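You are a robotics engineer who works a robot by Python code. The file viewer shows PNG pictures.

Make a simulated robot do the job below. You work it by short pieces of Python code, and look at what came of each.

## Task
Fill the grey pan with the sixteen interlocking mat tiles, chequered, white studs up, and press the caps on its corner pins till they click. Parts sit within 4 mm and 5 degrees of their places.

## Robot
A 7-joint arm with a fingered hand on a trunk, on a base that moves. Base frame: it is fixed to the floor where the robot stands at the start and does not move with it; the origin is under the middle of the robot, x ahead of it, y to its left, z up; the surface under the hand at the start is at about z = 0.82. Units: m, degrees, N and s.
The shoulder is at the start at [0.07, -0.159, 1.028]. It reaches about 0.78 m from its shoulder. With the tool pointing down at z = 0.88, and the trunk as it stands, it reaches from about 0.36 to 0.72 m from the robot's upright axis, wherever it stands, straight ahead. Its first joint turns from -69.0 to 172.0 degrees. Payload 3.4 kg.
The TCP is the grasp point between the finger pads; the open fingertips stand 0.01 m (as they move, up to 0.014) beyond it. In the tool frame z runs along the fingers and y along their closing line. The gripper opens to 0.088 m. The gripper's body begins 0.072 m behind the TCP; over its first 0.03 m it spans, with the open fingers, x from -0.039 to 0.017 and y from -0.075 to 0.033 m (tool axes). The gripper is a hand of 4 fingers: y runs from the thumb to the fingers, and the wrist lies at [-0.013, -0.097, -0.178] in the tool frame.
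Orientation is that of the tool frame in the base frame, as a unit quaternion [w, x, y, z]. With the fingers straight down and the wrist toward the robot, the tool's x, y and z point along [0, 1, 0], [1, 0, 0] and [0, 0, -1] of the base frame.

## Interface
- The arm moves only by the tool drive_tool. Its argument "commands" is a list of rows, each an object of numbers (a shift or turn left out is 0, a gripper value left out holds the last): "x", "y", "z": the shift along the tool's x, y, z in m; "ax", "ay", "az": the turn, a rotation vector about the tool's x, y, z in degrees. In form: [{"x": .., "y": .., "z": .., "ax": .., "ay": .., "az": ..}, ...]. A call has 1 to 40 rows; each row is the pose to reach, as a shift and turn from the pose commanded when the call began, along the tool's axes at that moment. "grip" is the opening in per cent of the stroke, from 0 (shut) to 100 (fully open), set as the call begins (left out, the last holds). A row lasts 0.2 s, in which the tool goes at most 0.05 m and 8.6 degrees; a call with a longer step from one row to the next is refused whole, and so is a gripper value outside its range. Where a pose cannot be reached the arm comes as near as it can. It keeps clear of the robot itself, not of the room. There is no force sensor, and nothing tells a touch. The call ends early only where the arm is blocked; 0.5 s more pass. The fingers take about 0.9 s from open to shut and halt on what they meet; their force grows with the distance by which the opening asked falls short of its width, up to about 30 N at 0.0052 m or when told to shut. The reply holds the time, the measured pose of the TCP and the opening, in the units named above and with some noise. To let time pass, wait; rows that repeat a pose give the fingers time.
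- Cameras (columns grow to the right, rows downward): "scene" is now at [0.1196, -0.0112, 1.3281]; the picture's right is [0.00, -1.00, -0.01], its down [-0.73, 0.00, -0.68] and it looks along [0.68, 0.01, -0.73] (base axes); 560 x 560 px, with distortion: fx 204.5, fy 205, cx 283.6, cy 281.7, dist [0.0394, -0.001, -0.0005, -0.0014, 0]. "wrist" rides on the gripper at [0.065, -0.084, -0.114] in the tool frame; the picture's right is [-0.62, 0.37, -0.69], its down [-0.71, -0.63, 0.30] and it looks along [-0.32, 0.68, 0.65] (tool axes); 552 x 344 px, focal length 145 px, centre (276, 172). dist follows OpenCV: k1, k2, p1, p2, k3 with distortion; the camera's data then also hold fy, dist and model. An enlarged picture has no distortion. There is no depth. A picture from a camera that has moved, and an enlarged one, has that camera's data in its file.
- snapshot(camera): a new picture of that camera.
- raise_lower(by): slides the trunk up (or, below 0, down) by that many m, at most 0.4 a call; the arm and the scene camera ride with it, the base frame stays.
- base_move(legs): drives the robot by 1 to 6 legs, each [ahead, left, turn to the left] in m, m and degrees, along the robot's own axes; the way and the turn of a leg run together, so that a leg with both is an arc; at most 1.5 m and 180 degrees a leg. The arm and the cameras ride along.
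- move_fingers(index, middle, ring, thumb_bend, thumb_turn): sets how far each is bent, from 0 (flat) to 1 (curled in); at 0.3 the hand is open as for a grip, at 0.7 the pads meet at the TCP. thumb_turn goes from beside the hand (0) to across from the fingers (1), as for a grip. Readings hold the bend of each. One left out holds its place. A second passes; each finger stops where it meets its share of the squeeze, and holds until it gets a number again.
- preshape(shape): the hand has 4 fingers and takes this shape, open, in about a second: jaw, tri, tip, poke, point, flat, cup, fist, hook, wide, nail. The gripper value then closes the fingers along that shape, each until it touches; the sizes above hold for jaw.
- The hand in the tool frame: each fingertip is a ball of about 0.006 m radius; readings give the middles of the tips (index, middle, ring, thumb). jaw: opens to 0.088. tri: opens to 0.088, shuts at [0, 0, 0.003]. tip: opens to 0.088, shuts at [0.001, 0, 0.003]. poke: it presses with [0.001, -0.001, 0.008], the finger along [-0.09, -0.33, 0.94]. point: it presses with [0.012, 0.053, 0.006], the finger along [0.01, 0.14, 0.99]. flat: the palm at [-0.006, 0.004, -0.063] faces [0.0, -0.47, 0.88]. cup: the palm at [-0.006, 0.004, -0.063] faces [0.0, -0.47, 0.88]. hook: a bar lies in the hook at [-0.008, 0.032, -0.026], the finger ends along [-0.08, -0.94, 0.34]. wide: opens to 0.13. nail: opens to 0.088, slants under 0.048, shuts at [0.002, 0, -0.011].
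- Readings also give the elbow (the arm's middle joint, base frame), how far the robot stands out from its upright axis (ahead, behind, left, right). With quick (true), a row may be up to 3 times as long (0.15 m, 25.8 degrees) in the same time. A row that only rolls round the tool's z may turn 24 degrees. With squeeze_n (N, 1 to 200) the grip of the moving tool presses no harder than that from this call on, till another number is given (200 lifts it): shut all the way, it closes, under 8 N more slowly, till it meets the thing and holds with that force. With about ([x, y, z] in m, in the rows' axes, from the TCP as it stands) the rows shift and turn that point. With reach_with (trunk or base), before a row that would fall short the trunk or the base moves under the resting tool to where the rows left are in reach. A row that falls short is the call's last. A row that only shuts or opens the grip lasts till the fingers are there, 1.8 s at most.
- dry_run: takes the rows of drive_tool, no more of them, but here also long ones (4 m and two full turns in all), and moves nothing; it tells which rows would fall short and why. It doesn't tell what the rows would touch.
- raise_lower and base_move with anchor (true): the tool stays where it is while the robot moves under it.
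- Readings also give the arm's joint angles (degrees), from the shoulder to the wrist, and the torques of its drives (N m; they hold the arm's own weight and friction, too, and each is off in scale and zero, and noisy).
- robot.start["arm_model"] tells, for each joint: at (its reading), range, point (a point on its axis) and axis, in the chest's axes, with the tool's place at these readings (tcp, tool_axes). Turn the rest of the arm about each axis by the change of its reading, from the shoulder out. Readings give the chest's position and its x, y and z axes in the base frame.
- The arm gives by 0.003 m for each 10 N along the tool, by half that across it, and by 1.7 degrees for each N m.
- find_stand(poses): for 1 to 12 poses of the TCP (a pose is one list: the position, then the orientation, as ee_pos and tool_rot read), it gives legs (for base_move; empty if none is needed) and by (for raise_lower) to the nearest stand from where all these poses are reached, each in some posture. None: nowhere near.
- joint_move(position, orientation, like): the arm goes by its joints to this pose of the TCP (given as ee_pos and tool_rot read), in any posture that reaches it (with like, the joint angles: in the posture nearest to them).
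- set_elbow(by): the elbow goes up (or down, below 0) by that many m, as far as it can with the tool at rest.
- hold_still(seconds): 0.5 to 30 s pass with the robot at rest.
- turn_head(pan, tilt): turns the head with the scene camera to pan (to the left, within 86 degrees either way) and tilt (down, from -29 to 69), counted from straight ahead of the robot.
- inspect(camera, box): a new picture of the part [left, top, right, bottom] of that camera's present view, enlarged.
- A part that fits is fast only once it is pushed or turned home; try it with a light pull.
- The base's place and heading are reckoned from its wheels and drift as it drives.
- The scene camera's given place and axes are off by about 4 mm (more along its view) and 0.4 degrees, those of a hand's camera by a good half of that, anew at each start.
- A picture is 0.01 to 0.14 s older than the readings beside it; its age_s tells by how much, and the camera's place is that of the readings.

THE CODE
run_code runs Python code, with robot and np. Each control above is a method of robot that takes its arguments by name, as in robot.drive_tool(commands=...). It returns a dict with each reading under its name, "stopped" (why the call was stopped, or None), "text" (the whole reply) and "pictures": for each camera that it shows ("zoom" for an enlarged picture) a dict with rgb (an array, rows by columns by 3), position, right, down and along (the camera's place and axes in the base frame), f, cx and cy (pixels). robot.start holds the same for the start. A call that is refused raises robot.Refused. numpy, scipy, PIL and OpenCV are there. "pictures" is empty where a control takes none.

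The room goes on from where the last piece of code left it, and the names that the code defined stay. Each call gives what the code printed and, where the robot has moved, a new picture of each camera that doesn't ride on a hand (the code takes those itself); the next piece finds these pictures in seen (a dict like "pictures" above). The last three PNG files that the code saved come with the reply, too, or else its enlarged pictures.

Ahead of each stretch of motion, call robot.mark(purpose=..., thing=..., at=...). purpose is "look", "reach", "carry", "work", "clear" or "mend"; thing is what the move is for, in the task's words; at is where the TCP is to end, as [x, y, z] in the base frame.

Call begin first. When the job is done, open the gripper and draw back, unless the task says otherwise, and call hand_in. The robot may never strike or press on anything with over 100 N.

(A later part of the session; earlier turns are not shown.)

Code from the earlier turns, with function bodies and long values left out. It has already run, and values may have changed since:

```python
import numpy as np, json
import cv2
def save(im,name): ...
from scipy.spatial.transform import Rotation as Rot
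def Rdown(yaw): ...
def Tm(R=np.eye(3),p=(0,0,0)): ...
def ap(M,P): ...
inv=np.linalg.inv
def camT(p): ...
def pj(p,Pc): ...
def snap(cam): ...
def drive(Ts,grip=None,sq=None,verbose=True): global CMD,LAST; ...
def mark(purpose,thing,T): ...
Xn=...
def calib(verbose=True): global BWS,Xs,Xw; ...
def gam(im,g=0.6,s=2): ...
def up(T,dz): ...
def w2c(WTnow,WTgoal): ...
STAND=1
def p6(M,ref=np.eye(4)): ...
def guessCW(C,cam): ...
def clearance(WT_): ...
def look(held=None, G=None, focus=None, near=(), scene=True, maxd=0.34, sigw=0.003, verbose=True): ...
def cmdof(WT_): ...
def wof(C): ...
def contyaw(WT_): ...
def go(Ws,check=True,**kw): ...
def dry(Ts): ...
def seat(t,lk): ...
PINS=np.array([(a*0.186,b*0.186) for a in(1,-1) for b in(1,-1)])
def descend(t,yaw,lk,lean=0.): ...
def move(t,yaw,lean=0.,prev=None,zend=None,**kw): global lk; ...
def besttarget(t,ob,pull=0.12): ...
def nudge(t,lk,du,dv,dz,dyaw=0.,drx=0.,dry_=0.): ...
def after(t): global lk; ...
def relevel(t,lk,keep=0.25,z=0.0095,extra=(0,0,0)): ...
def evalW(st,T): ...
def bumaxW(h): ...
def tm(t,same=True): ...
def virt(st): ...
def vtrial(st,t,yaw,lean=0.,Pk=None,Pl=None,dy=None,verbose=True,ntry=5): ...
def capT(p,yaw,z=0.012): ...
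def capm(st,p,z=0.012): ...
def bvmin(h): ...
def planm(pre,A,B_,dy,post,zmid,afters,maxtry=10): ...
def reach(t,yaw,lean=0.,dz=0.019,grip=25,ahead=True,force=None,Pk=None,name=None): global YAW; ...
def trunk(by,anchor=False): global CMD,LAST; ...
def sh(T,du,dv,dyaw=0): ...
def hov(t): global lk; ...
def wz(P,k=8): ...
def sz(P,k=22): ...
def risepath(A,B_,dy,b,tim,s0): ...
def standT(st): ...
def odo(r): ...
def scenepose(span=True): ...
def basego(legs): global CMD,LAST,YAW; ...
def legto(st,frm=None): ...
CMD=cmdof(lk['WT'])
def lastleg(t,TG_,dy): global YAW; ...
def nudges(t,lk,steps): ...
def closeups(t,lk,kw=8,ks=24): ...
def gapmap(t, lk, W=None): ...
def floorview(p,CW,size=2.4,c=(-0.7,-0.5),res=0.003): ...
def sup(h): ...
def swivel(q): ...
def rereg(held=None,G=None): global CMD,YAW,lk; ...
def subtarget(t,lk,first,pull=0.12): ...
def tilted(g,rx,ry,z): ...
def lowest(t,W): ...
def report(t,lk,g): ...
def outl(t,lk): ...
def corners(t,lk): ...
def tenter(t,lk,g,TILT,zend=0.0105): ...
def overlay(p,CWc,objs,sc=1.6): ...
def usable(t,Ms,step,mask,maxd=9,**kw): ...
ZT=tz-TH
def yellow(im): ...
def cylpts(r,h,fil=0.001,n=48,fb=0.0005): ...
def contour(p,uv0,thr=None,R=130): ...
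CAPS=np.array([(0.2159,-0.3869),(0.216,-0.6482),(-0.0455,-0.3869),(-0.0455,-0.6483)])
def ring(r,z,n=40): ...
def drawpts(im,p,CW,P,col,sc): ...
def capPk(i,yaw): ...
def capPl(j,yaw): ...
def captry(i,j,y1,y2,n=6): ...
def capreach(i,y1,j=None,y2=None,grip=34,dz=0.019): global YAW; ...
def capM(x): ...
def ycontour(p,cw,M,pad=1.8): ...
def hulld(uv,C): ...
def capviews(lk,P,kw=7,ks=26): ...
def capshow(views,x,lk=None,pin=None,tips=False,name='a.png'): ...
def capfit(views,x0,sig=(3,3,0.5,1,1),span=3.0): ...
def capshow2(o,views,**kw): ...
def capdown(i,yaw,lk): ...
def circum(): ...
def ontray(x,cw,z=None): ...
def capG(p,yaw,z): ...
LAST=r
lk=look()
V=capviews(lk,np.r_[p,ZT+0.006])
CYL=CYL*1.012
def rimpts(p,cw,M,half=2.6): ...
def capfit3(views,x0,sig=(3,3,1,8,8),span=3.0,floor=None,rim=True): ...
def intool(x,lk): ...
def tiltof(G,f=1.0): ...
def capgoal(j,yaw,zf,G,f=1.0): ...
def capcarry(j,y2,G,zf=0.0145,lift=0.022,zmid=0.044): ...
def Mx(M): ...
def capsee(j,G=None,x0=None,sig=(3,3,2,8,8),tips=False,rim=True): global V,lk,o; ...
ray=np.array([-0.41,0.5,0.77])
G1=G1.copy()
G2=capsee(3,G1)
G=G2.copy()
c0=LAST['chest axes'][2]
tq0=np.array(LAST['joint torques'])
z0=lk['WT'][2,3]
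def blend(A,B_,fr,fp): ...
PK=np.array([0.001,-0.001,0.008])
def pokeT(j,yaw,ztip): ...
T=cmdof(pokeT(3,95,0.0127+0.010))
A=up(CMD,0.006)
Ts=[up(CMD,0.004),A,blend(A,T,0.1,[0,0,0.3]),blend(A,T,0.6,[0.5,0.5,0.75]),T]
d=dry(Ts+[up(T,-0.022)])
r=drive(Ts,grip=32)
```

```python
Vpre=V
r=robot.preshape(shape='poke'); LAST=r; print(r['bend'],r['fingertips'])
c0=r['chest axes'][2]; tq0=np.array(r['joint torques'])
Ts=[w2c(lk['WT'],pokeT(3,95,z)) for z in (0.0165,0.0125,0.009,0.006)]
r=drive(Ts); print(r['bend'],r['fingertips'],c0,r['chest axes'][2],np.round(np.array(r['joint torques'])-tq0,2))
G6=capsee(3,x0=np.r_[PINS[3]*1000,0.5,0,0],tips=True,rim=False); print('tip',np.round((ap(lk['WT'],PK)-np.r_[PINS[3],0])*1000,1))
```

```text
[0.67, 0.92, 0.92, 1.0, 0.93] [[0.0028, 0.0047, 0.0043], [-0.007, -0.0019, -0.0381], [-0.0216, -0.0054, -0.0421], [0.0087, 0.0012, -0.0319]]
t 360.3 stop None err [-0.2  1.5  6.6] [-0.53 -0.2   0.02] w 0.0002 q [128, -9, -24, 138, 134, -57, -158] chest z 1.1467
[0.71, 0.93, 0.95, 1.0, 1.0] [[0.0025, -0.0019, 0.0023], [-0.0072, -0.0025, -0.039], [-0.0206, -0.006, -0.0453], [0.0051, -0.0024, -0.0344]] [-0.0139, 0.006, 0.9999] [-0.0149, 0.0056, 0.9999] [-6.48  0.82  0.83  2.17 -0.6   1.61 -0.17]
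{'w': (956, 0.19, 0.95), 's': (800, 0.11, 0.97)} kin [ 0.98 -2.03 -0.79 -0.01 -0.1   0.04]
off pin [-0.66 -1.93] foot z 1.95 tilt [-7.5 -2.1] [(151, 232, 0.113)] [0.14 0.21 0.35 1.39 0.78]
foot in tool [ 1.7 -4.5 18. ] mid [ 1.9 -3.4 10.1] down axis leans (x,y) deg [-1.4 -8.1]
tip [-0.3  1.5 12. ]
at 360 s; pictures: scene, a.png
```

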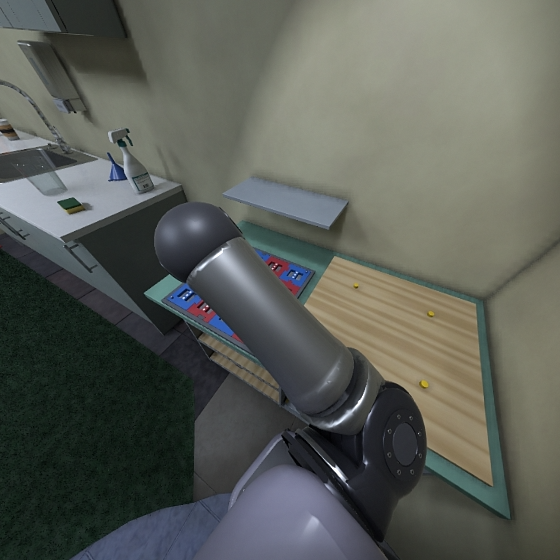

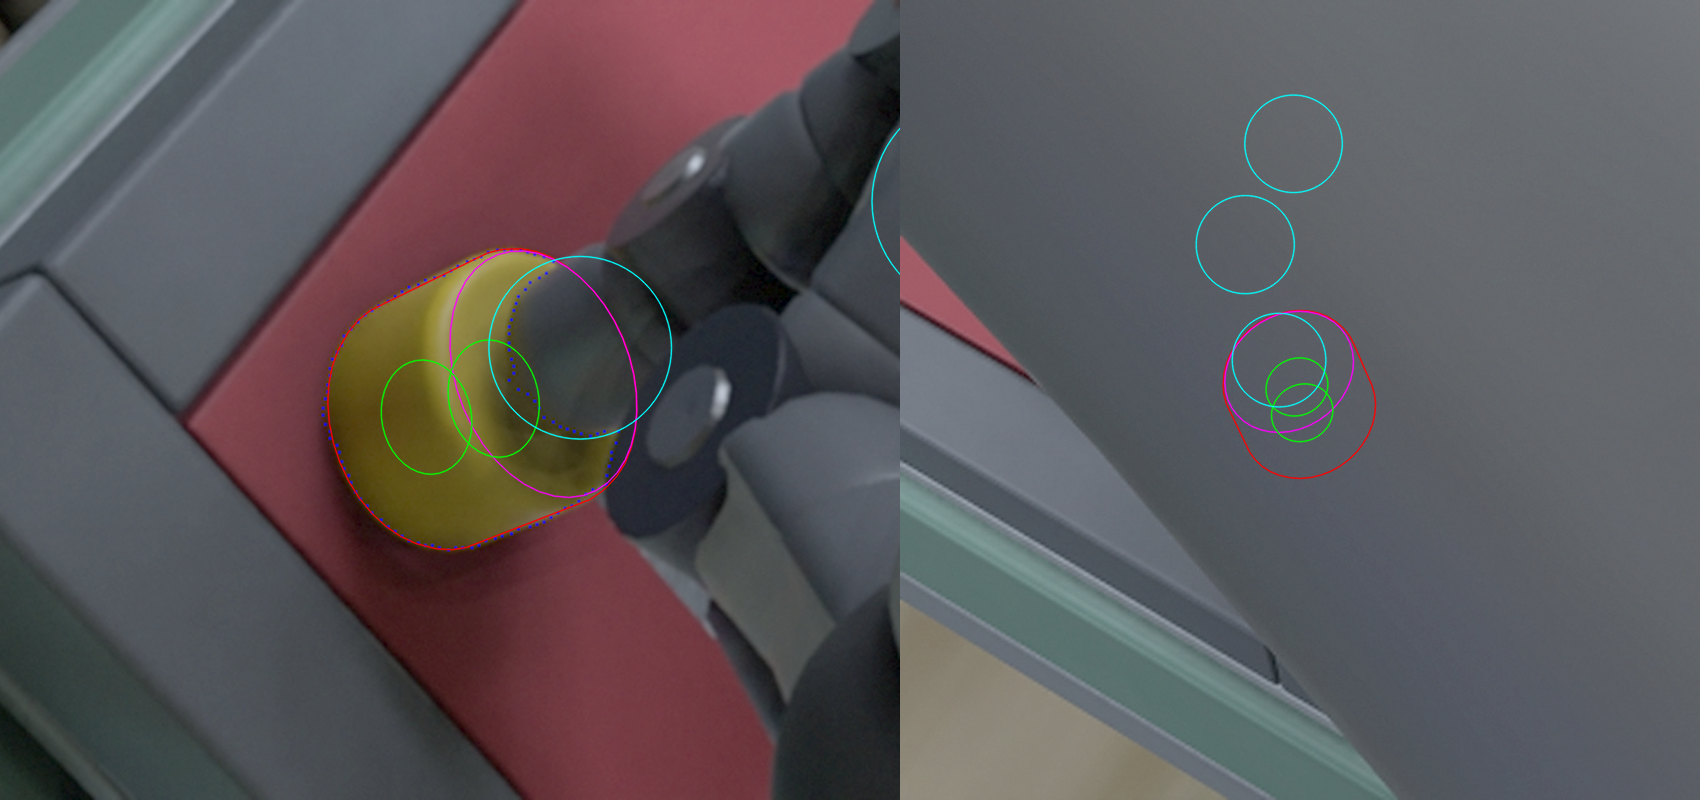

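```python
def capz(V,j,rim=True,sg=0.15,st=1.0):
    o=capfit3(V[:1],np.r_[PINS[j]*1000,0.5,0,0],sig=(sg,sg,3,st,st),span=0.01,rim=rim); 
    c=inv(V[0][1])[:3,3]*1000; x=o[0]; m=x[:3]+[0,0,6]; d=m-c; pin=PINS[j]*1000; t=((pin-m[:2])@d[:2])/(d[:2]@d[:2]); m2=m+t*d
    print('off',np.round(x[:2]-pin,2),'z',round(x[2],2),'tilt',np.round(x[3:],1),'| on axis z',round(m2[2]-6,2),'side',round(float(np.linalg.norm(m2[:2]-pin)),2),o[1]); return o
for VV in (Vpre,V):
    o=capz(VV,3)
capshow2(o,V[:1],lk=lk,pin=PINS[3])
```

```text
off [-0.12 -0.21] z 0.98 tilt [-1.2  0.8] | on axis z 0.67 side 0.01 [(169, 215, 0.092), ('rim', 15, -0.01, 0.06)]
off [-0.29 -1.32] z 1.45 tilt [-4.4 -3.9] | on axis z -0.05 side 0.48 [(148, 232, 0.118), ('rim', 23, 0.05, 0.3)]
at 360 s; pictures: a.png
```

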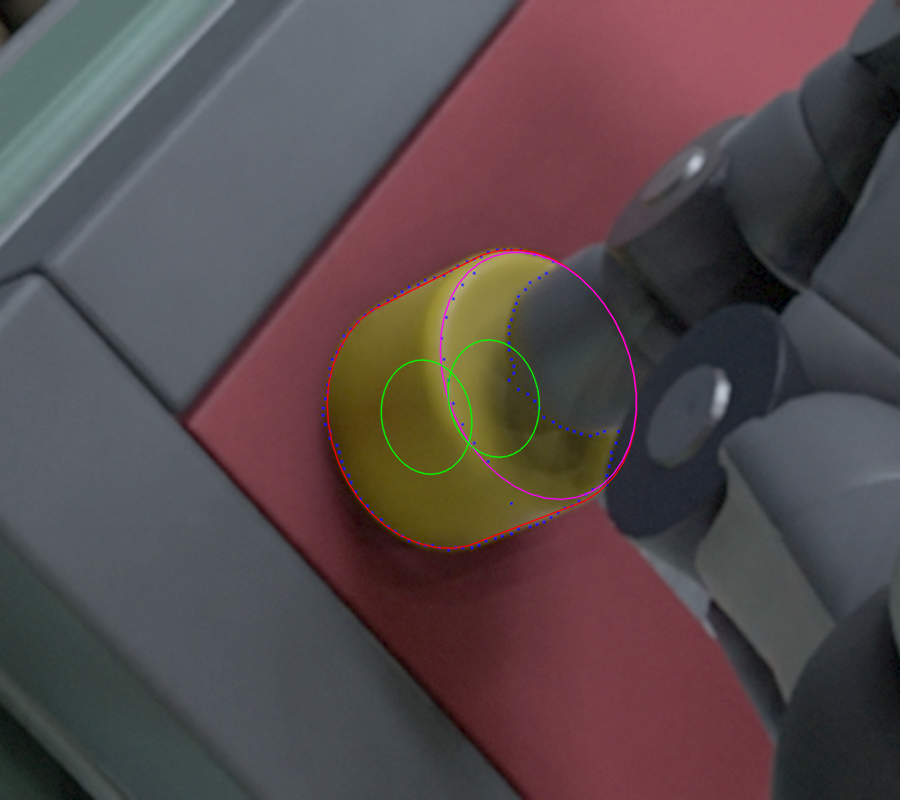

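```python
def shiftW(C,d): T=C.copy(); T[:3,3]+=BWS[STAND][:3,:3]@np.array(d); return T
r=drive([shiftW(CMD,[0.0012,-0.0015,-0.002]),shiftW(CMD,[0.0012,-0.0015,-0.005])]); print(r['bend'],r['fingertips'],c0,r['chest axes'][2],np.round(np.array(r['joint torques'])-tq0,2))
G6=capsee(3,x0=np.r_[PINS[3]*1000,0.5,0,0],tips=True,rim=True); print('tip',np.round((ap(lk['WT'],PK)-np.r_[PINS[3],0])*1000,1),'ball',np.round((ap(lk['WT'],np.array(r['fingertips'][0]))-np.r_[PINS[3],0])*1000,1)); o=capz(V,3); capshow2(o,V[:1],lk=lk,pin=PINS[3])
```

```text
t 361.0 stop None err [-0.9  3.3 11.4] [-0.99 -0.31  0.25] w 0.0002 q [128, -9, -24, 138, 134, -58, -158] chest z 1.1461
[0.71, 0.93, 0.95, 1.0, 1.0] [[0.0025, -0.0019, 0.0023], [-0.0072, -0.0025, -0.039], [-0.0206, -0.006, -0.0453], [0.0051, -0.0024, -0.0344]] [-0.0139, 0.006, 0.9999] [-0.0161, 0.005, 0.9999] [-9.93  1.14  1.6   3.19 -0.89  2.83 -0.25]
{'w': (964, 0.2, 0.95), 's': (849, 0.11, 0.95)} kin [-0.63 -1.3   0.46 -0.04 -0.08 -0.07]
off pin [-0.92 -1.38] foot z 1.97 tilt [-1.3 -1.1] [(149, 236, 0.092), ('rim', 27, 0.06, 0.42)] [0.13 0.19 0.32 0.54 0.37]
foot in tool [ 2.2 -4.2 17.9] mid [ 2.3 -3.9  9.9] down axis leans (x,y) deg [-0.9 -2.2]
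tip [-0.   1.8 11.9] ball [-1.5  0.7 17.6]
off [-0.45 -0.66] z 0.78 tilt [-1.9 -1.2] | on axis z -0.17 side 0.02 [(141, 236, 0.09), ('rim', 27, 0.08, 0.45)]
at 361 s; pictures: scene, a.png
```

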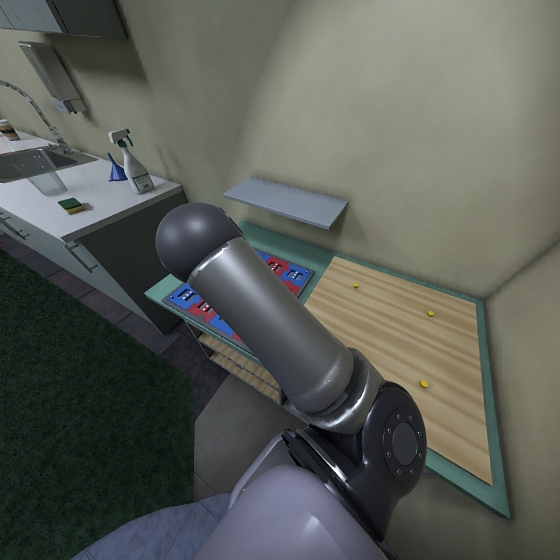

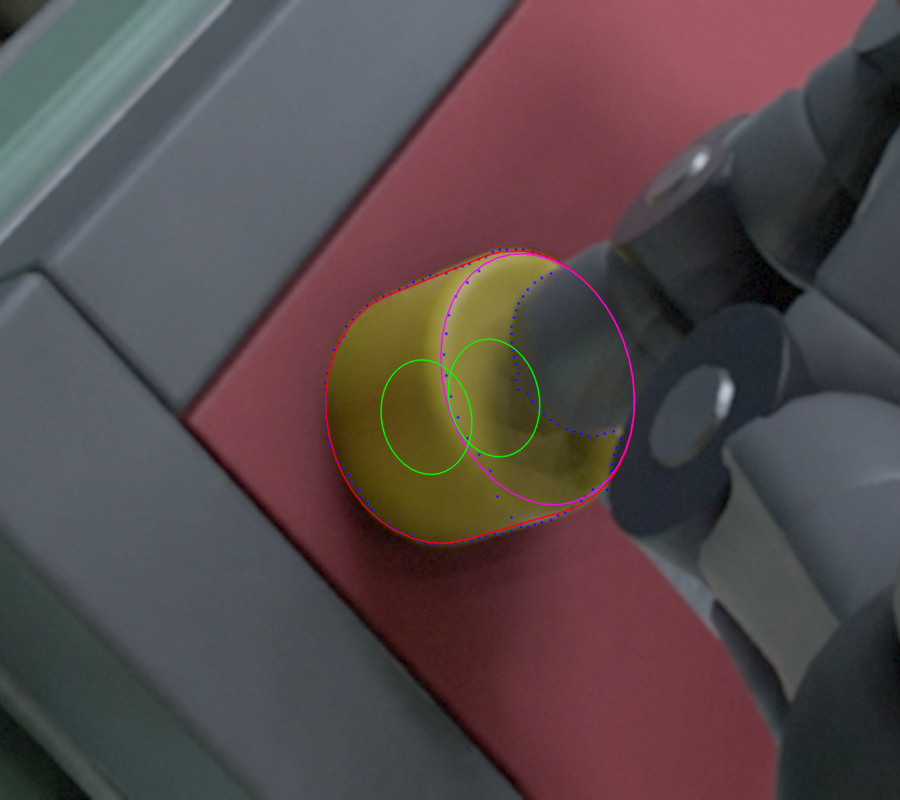

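```python
T=cmdof(pokeT(3,95,0.0127+0.010))
Ts=[blend(CMD,T,0.3,[0.5,0.5,0.35]),blend(CMD,T,0.7,[1,1,0.75]),T]; print(p6(T,CMD))
r=drive(Ts); print(r['bend'],r['fingertips'])
G7=capsee(3,x0=np.r_[PINS[3]*1000,0.5,0,0]); o=capz(V,3); Vpost=V
def side(Va,Vb,j):
    ims=[]
    for VV in (Va,Vb):
        p_,cw=VV[0]; im=gam(p_['rgb'],0.6,2.4).copy(); uv=pj(p_,ap(cw@capM(np.r_[PINS[j]*1000,0,0,0]),CYL)); H=uv[cv2.convexHull(uv.astype(np.float32),returnPoints=False)[:,0]]
        cv2.polylines(im,[np.round(((H+0.5)*2.4-0.5)*16).astype(np.int32)],True,(255,0,0),1,cv2.LINE_AA,4); ims.append(im[100:720,330:1000])
    save(np.hstack(ims),'a.png')
side(Vpre,Vpost,3)
```

```text
[-0.38  2.59 21.5  -0.04 -0.09 -0.13]
t 362.4 stop None err [-0.2 -1.1 -0. ] [-0.   -0.23  0.  ] w 0.0002 q [132, -9, -24, 139, 132, -55, -157] chest z 1.147
[0.71, 0.93, 0.95, 1.0, 1.0] [[0.0021, 0.0012, 0.0024], [-0.0072, -0.0025, -0.039], [-0.0206, -0.006, -0.0453], [0.0051, -0.0024, -0.0344]]
{'w': (628, 0.18, 0.97), 's': (852, 0.12, 0.95)} kin [ 0.15 -0.49  1.08 -0.05 -0.04 -0.05]
off pin [-0.45 -0.7 ] foot z 0.72 tilt [-1.2  1. ] [(204, 214, 0.093), ('rim', 17, -0.03, 0.1)] [0.1  0.15 0.23 0.49 0.34]
foot in tool [ 2.  -1.8 29.9] mid [ 1.9 -1.7 21.9] down axis leans (x,y) deg [ 1.2 -1. ]
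off [-0.27 -0.41] z 0.35 tilt [-0.9  0.8] | on axis z -0.29 side 0.01 [(204, 214, 0.093), ('rim', 17, -0.08, 0.11)]
at 362 s; pictures: scene, a.png
```

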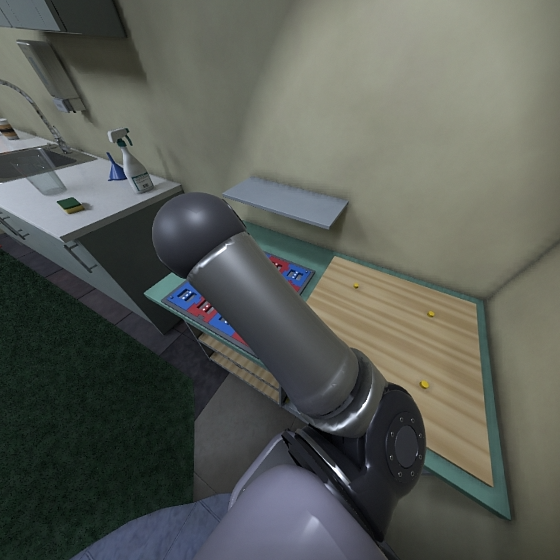

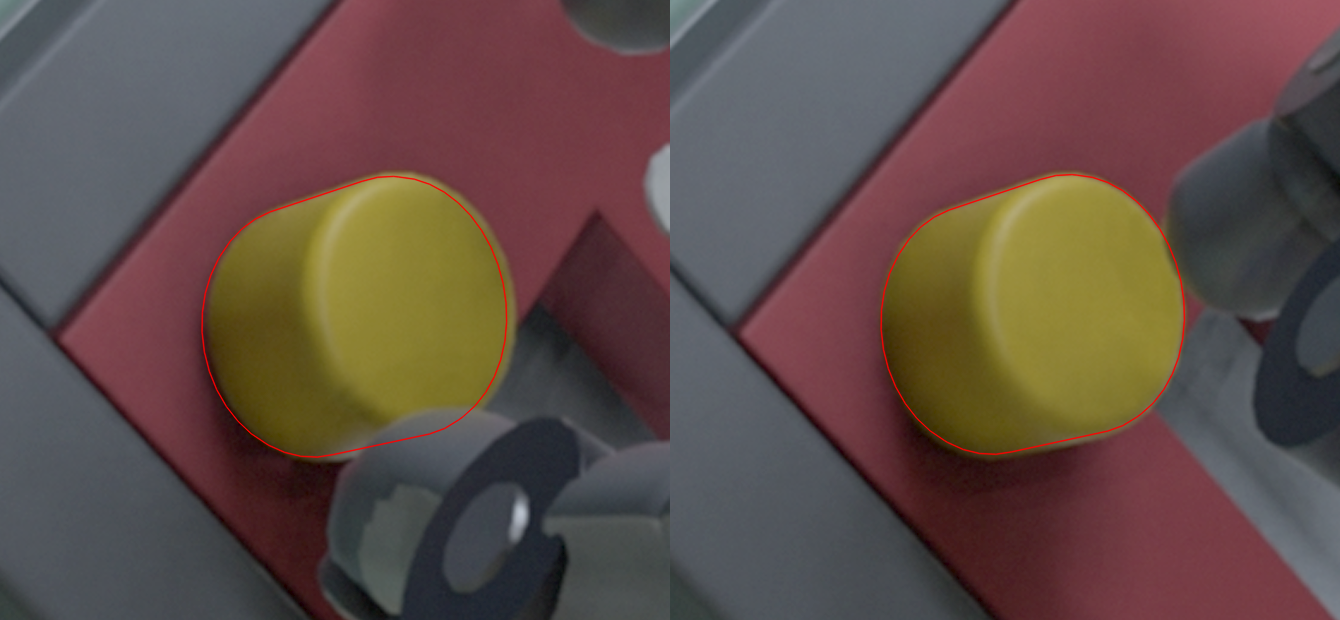

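```python
def pullcheck(j,yaw,sq=4,pre=True):
    global LAST
    Pk=capT(PINS[j],yaw,0.0135); Pk[:3,3]-=Pk[:3,0]*0.0003; T=w2c(lk['WT'],Pk); mark('work','cap',T)
    if pre: LAST=robot.preshape(shape='tri')
    r=drive([blend(CMD,T,0.5,[0.8,0.8,0.15]),blend(CMD,T,1,[1,1,0.65]),T],grip=32); print(r['fingertips']); tq=np.array(r['joint torques'])
    r=drive([CMD],grip=0,sq=sq); print(r['fingertips'],r['chest axes'][2]); z0=r['ee_pos'][2]; tq=np.array(r['joint torques'])
    r=drive([up(CMD,0.0015),up(CMD,0.003)]); print(r['fingertips'],r['chest axes'][2],'rose',round((r['ee_pos'][2]-z0)*1000,1),np.round(np.array(r['joint torques'])-tq,2))
    capsee(j,x0=np.r_[PINS[j]*1000,1,0,0]); o=capz(V,j); side(Vpost,V,j)
pullcheck(3,95)
```

```text
t 364.6 stop None err [ 1.9 -1.5 -0.1] [ 0.05 -0.31  0.1 ] w 0.0307 q [127, -9, -24, 138, 135, -57, -159] chest z 1.1471
[[0.0075, 0.0202, 0.0029], [-0.0068, 0.0205, 0.0032], [-0.0209, -0.0057, -0.0469], [0.0009, -0.0199, 0.0012]]
t 366.2 stop None err [ 1.8 -1.7  0. ] [ 0.05 -0.31  0.1 ] w 0.0092 q [127, -9, -24, 138, 135, -57, -159] chest z 1.147
[[0.0079, 0.0106, 0.004], [-0.0073, 0.0101, 0.0033], [-0.0205, -0.0064, -0.0503], [0.0007, -0.0137, 0.0032]] [-0.014, 0.006, 0.9999]
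t 367.2 stop None err [-0.8 -0.7  1.1] [ 0.05 -0.31  0.1 ] w 0.0096 q [128, -9, -24, 138, 135, -57, -159] chest z 1.1471
[[0.0065, 0.0088, 0.0028], [-0.0073, 0.0101, 0.0033], [-0.0208, -0.0048, -0.0514], [0.0007, -0.0137, 0.0032]] [-0.014, 0.0058, 0.9999] rose 4.1 [-0.2  -0.11 -0.23 -0.15 -0.13 -0.04  0.05]
{'w': (958, 0.19, 0.95), 's': (836, 0.11, 0.93)} kin [ 0.51 -0.65  0.72  0.07 -0.18 -0.04]
off pin [-0.06  0.32] foot z -0.61 tilt [0.7 2. ] [(102, 216, 0.09), ('rim', 16, 0.05, 0.27)] [0.14 0.28 0.33 0.75 0.42]
foot in tool [-0.1 -0.5 17.8] mid [-0.4 -0.6  9.8] down axis leans (x,y) deg [2.1 0.9]
off [-0.15  0.07] z -0.34 tilt [0.4 1.9] | on axis z -0.36 side 0.17 [(99, 216, 0.082), ('rim', 16, 0.04, 0.24)]
at 367 s; pictures: scene, a.png
```

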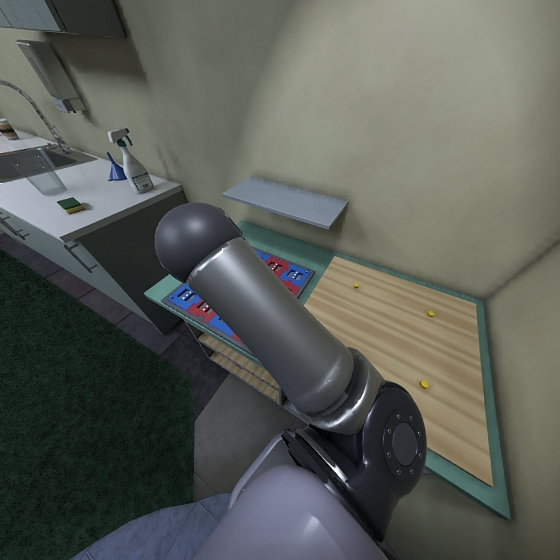

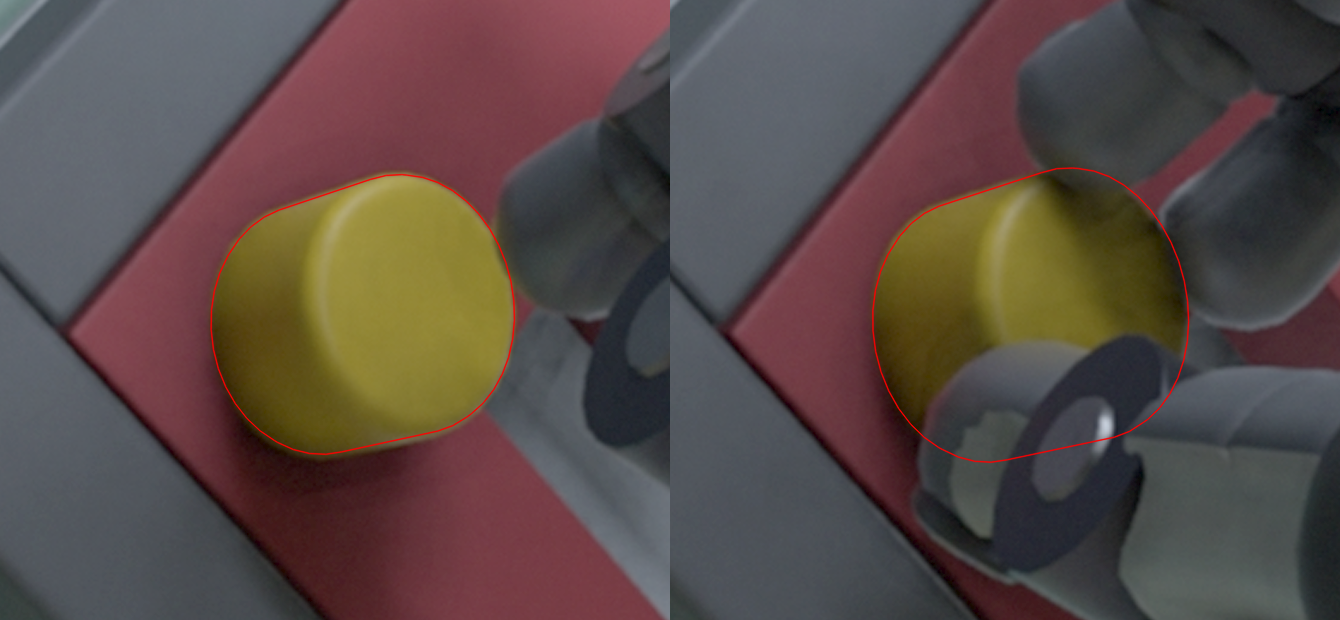

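```python
ZP=0.0127; GX=np.array([-0.0018,0.0]); YAW=95
def capPk(i,yaw): return capG(CAPS[i],yaw,ZT+ZP)
Ws,Pk=capreach(1,30,1,30)
for W in Ws: print(np.round(W[:3,3],3),round(contyaw(W),1),end='; ')
```

```text
path bulge 0.03 timing 0 rows 18 clear [0.191 0.131 0.081]
[-0.186 -0.186  0.023] 95.1; [-0.186 -0.186  0.032] 95.1; [-0.166 -0.201  0.035] 92.4; [-0.131 -0.227  0.044] 87.7; [-0.095 -0.254  0.046] 82.8; [-0.06  -0.283  0.046] 78.0; [-0.026 -0.313  0.046] 73.2; [ 0.006 -0.344  0.046] 68.4; [ 0.037 -0.377  0.046] 63.6; [ 0.067 -0.411  0.046] 58.9; [ 0.094 -0.447  0.046] 54.1; [ 0.12  -0.483  0.046] 49.4; [ 0.145 -0.521  0.046] 44.7; [ 0.168 -0.56   0.046] 40.1; [ 0.19  -0.599  0.042] 35.5; [ 0.207 -0.631  0.036] 31.8; [ 0.215 -0.647  0.035] 30.0; [ 0.215 -0.647  0.026] 30.0;
at 367 s; pictures: scene
```

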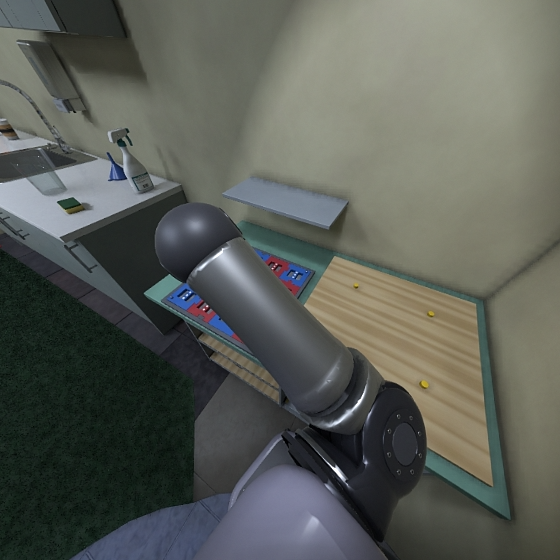

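```python
mark('reach','cap',cmdof(Pk))
r=go(Ws,grip=32,sq=20); YAW=30
def look2():
    try: return look()
    except Exception as e:
        print('look failed',repr(e)[:80]); b=snap('wrist'); C=camT(b); CW=guessCW(C,'wrist'); bs=snap('scene')
        return dict(CW=CW,cw={'w':CW,'s':guessCW(camT(bs),'scene')},WT=inv(CW)@inv(Xn@Xw))
def capmeas(i):
    global lk,V,o
    lk=look2(); V=capviews(lk,np.r_[CAPS[i],ZT+0.006]); out=[]
    for k in range(len(V)):
        o=capfit(V[k:k+1],np.r_[CAPS[i]*1000,ZT*1000,0,0],sig=(5,5,0.2,0.3,0.3),span=6)
        if o is None: print(k,'not seen'); continue
        p_,s_=ontray(o[0],V[k][1]); print(k,'d',np.round((p_-CAPS[i])*1000,1),'scale',round(s_,4),o[1],'in tool',np.round(ap(inv(lk['WT']),np.r_[p_,ZT])*1000,1)); out.append((p_,o))
    o=out[0][1]; capshow2(o,V,lk=lk,tips=True); print('WT-cmd',p6(lk['WT'],wof(CMD))); return out[0][0]
p=capmeas(1)
```

```text
t 371.6 stop None err [ 0.9 -0.2  1.4] [ 0.03 -0.16 -0.08] w 0.0282 q [128, 75, -86, 65, 102, -64, -107] chest z 1.1464
look failed ValueError('need at least one array to concatenate')
0 d [1.3 0. ] scale 0.9951 [(155, 208, 0.064)] in tool [-4.1 -1.  33.2]
1 not seen
WT-cmd [ 1.1   2.6   1.54 -0.06  0.07  0.03]
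at 372 s; pictures: scene, a.png
```

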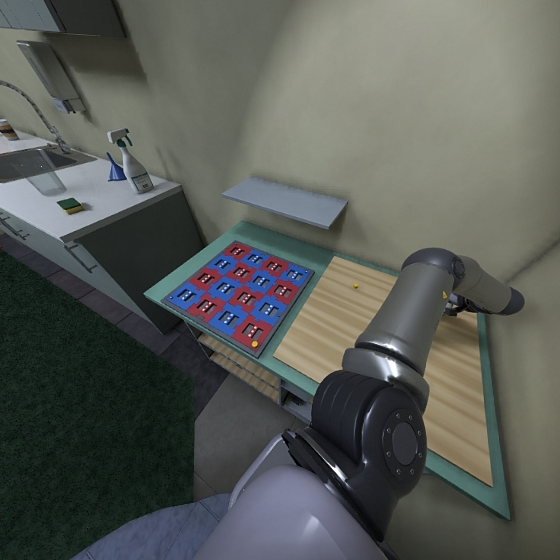

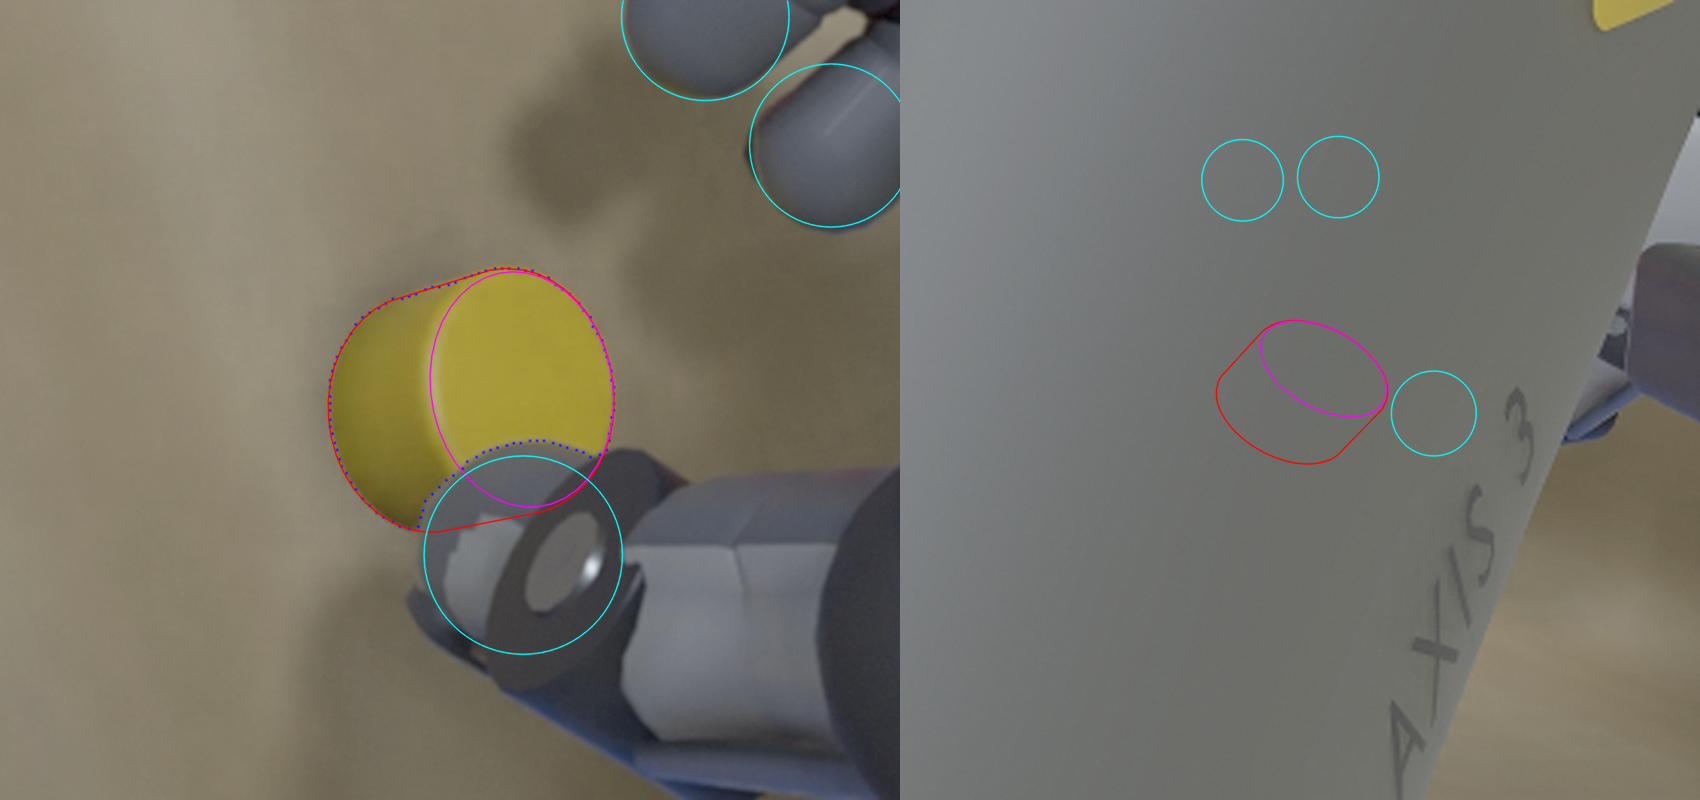

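```python
CAPS[1]=p
def capdown2(i,yaw):
    Pk=capPk(i,yaw); Ts=[w2c(lk['WT'],up(Pk,x)) for x in (0.013,0.004,0)]; d=dry(Ts)
    if not d.startswith('every'): raise RuntimeError(d)
    r=drive(Ts); print(r['fingertips'],r['chest axes'][2]); return capmeas(i)
p=capdown2(1,30)
```

```text
t 373.4 stop None err [1.5 0.  2. ] [ 0.12 -0.18 -0.11] w 0.0282 q [128, 78, -83, 62, 101, -61, -108] chest z 1.1464
[[0.0072, 0.0201, 0.0032], [-0.0069, 0.0204, 0.0028], [-0.0212, -0.0059, -0.0469], [0.0001, -0.0211, 0.0023]] [-0.013, 0.0045, 0.9999]
look failed ValueError('need at least one array to concatenate')
0 d [0.  0.2] scale 0.9995 [(216, 266, 0.071)] in tool [-1.3  0.8 12.9]
1 not seen
WT-cmd [ 0.7   1.96  1.79 -0.16  0.08  0.01]
at 373 s; pictures: scene, a.png
```

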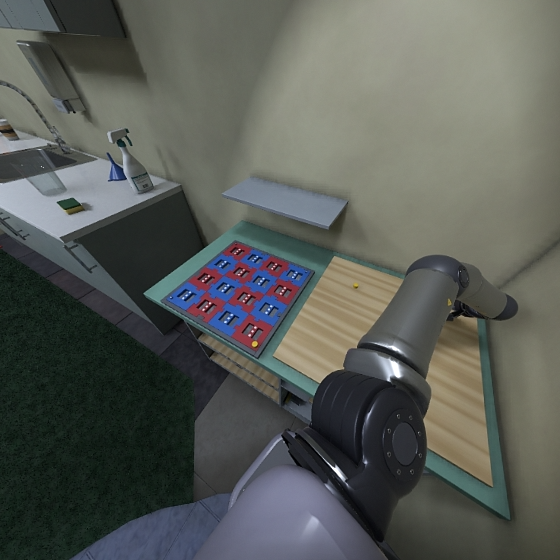

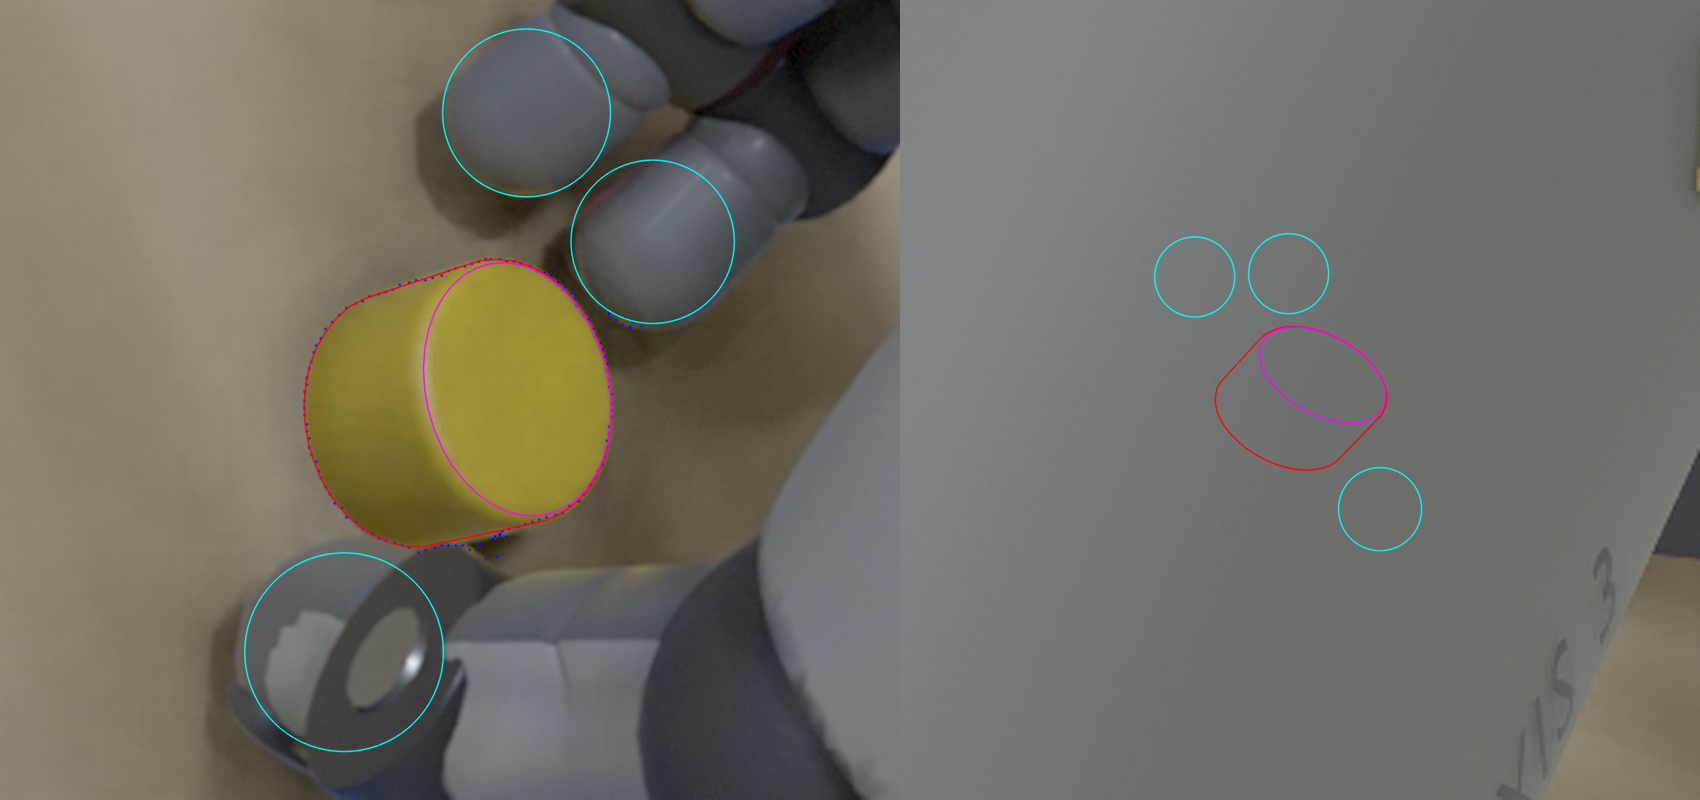

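```python
def cappinch(i,ix=0.668,md=0.672,th=0.642):
    global LAST,lk,V,o
    r=robot.move_fingers(index=ix,middle=md,thumb_bend=th); LAST=r; print(r['bend'],r['fingertips'],circum())
    lk=look2(); V=capviews(lk,np.r_[CAPS[i],ZT+0.006]); o=capfit3(V[:1],np.r_[CAPS[i]*1000,ZT*1000+0.5,0,0]); print(np.round(o[0],1),o[1],o[3]); G=intool(o[0],lk); capshow2(o,V[:1],lk=lk,tips=True); return G
GC=cappinch(1)
```

```text
[0.66, 0.67, 0.95, 0.66, 1.0] [[0.0057, 0.0101, 0.0032], [-0.0076, 0.0083, 0.0032], [-0.0212, -0.0059, -0.0469], [0.0009, -0.0153, 0.0032]] (array([ 0.6, -2.1]), np.float64(13.2))
look failed ValueError('need at least one array to concatenate')
[ 216.  -648.6   -4.6    1.5   -4. ] [(140, 215, 0.082), ('rim', 18, -0.03, 0.14)] [0.28 0.05 0.28 0.4  0.58]
foot in tool [-1.1 -0.7 12.4] mid [-1.  -1.3  4.4] down axis leans (x,y) deg [-0.6  4.2]
at 375 s; pictures: scene, a.png
```

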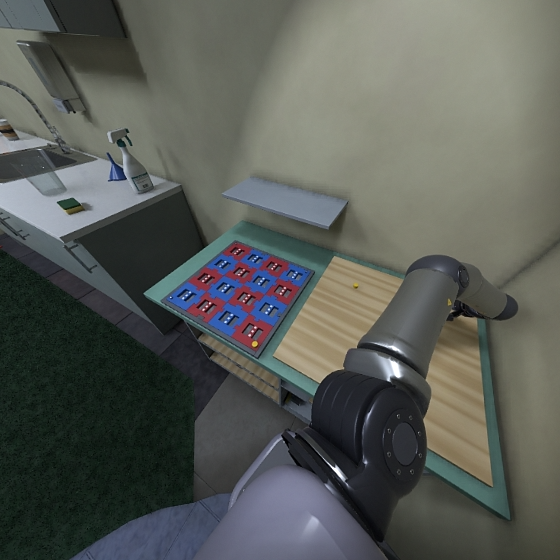

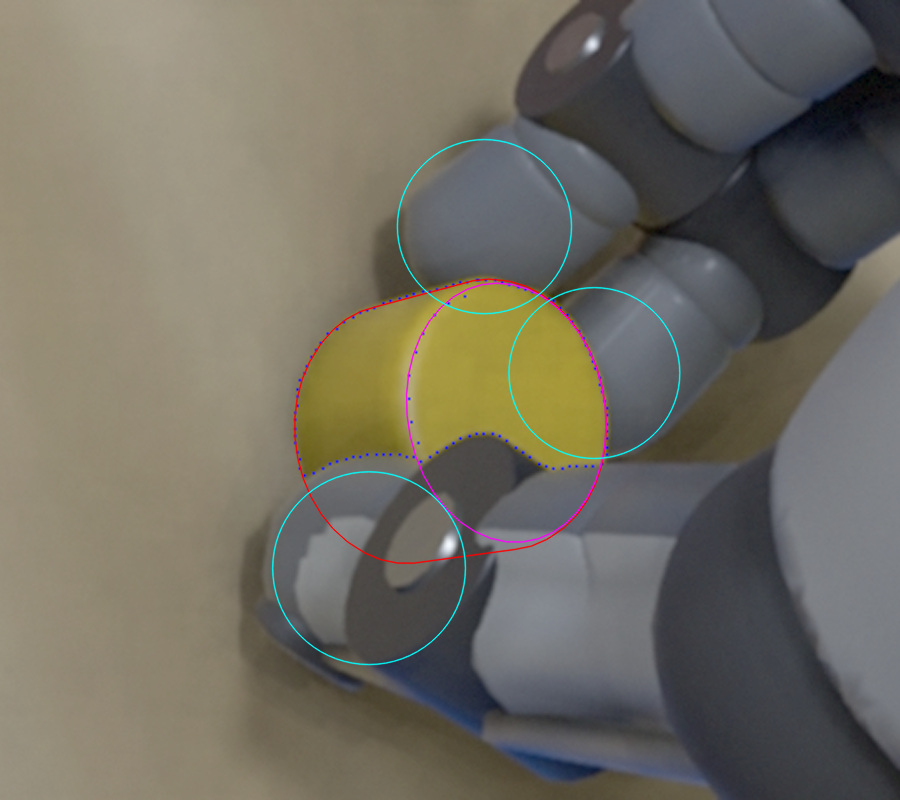

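```python
Ws=capcarry(1,30,GC,zf=0.0140)
mark('carry','cap',cmdof(capgoal(1,30,0,GC)))
r=go(Ws); print(r['bend'],r['fingertips'])
G1=capsee(1,GC)
```

```text
bulge 0 0 rows 15 [0.029 0.13  0.078]
t 378.3 stop None err [ 0.3 -0.9  1. ] [-0.    0.01  0.07] w 0.0096 q [108, 22, -48, 74, 88, -29, -58] chest z 1.1491
[0.65, 0.66, 0.95, 0.63, 1.0] [[0.0064, 0.0106, 0.0042], [-0.0086, 0.0091, 0.0044], [-0.0212, -0.0059, -0.0469], [0.0006, -0.0124, 0.002]]
{'w': (1001, 0.29, 0.9), 's': (1685, 0.12, 0.98)} kin [ 0.04  0.39 -0.84  0.06  0.04  0.04]
off pin [0.81 0.79] foot z 14.93 tilt [-3.7  5. ] [(133, 210, 0.088), ('rim', 17, 0.07, 0.15)] [0.31 0.07 0.33 0.47 0.58]
foot in tool [-1.3  0.5 11.6] mid [-1.1  0.8  3.6] down axis leans (x,y) deg [-1.5 -2. ]
at 378 s; pictures: scene, a.png
```

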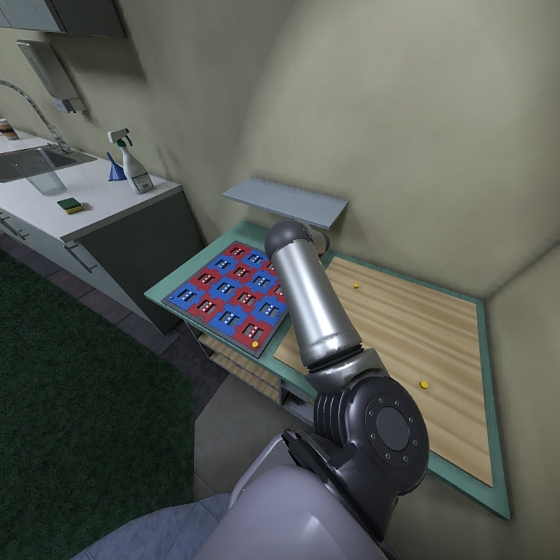

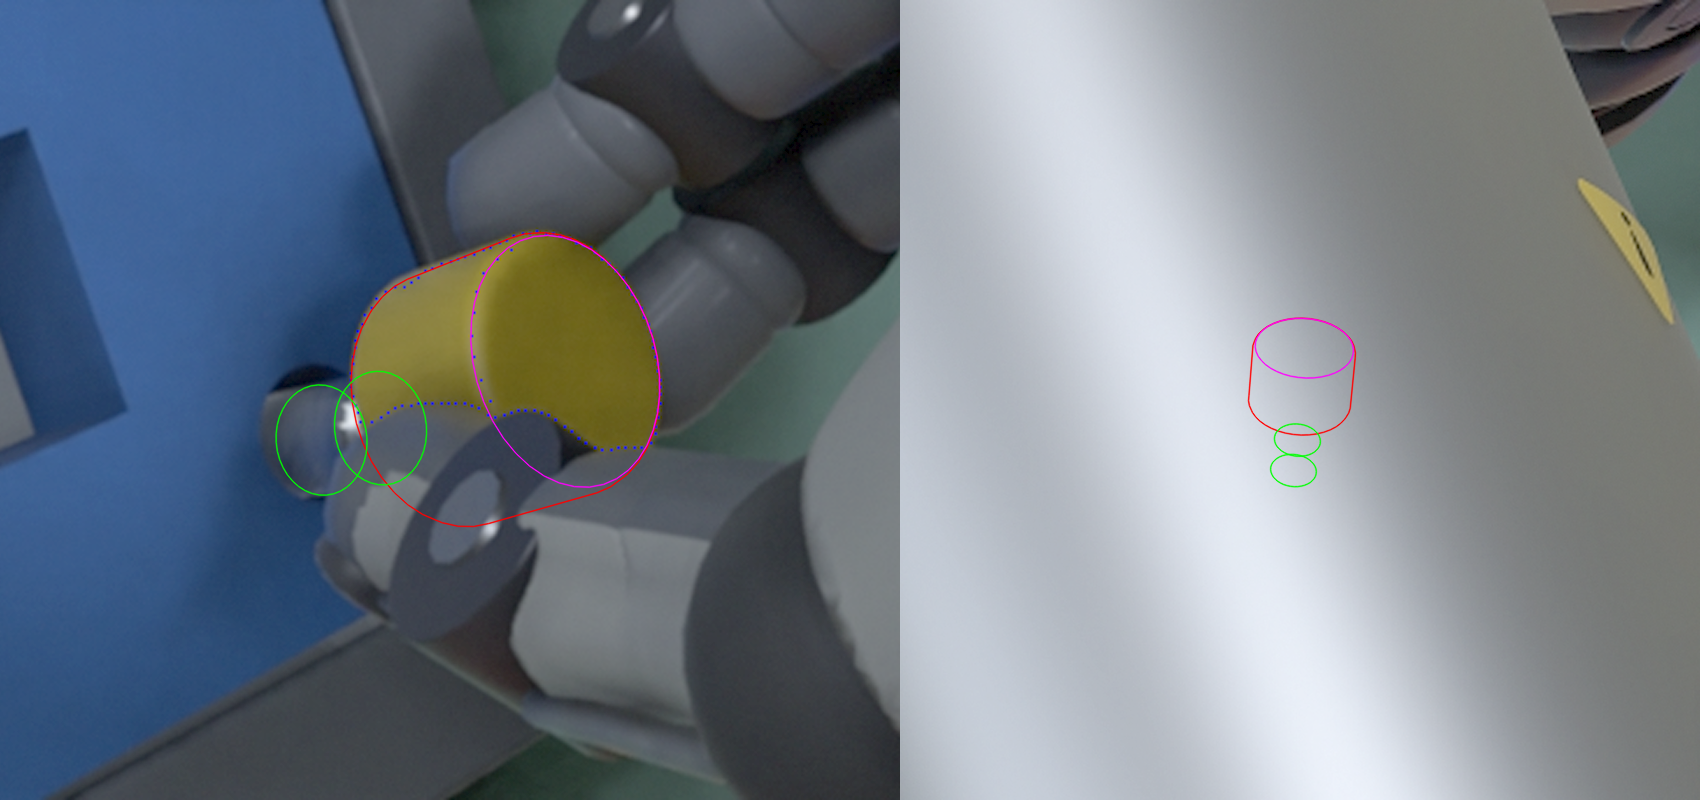

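```python
def capon(j,yaw,G,zs=(0.009,0.0055,0.0025),back=0.001):
    G=G.copy(); G[:3,3]-=back*ray
    Wg=[capgoal(j,yaw,z,G) for z in (0.0125,)+tuple(zs)]; print('clear',np.round(np.min([clearance(W) for W in Wg],0),3)); assert min(clearance(W)[0] for W in Wg)>0.012
    Ts=[w2c(lk['WT'],W) for W in Wg]; Ts=[blend(CMD,Ts[0],0.6,[0.6,0.6,0.3])]+Ts; d=dry(Ts); assert d.startswith('every'),d
    c0=LAST['chest axes'][2]; tq0=np.array(LAST['joint torques'])
    r=drive(Ts); print(r['bend'],r['fingertips'],c0,r['chest axes'][2],np.round(np.array(r['joint torques'])-tq0,2))
    return capsee(j,G)
G2=capon(1,30,G1)
```

```text
clear [0.053 0.161 0.534]
t 380.4 stop None err [-0.4 -0.4  0.6] [-0.16 -0.25 -0.18] w 0.0095 q [111, 24, -42, 80, 112, -23, -86] chest z 1.1441
[0.65, 0.67, 0.95, 0.63, 1.0] [[0.0064, 0.0106, 0.0042], [-0.0086, 0.0091, 0.0044], [-0.0212, -0.0059, -0.0469], [0.0006, -0.0124, 0.002]] [-0.0132, 0.0059, 0.9999] [-0.0131, 0.0059, 0.9999] [ 0.51 -0.49  0.37 -0.54 -0.13 -0.25  0.08]
{'w': (1421, 0.34, 0.81), 's': (1903, 0.11, 0.98)} kin [-0.22 -1.42  0.24  0.   -0.04 -0.02]
off pin [0.71 0.32] foot z 1.21 tilt [-0.7  0.3] [(115, 211, 0.065), ('rim', 18, 0.02, 0.16)] [0.3  0.08 0.27 0.55 0.57]
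foot in tool [-1.4  0.5 11.6] mid [-1.2  0.9  3.7] down axis leans (x,y) deg [-1.7 -2.7]
at 380 s; pictures: scene, a.png
```

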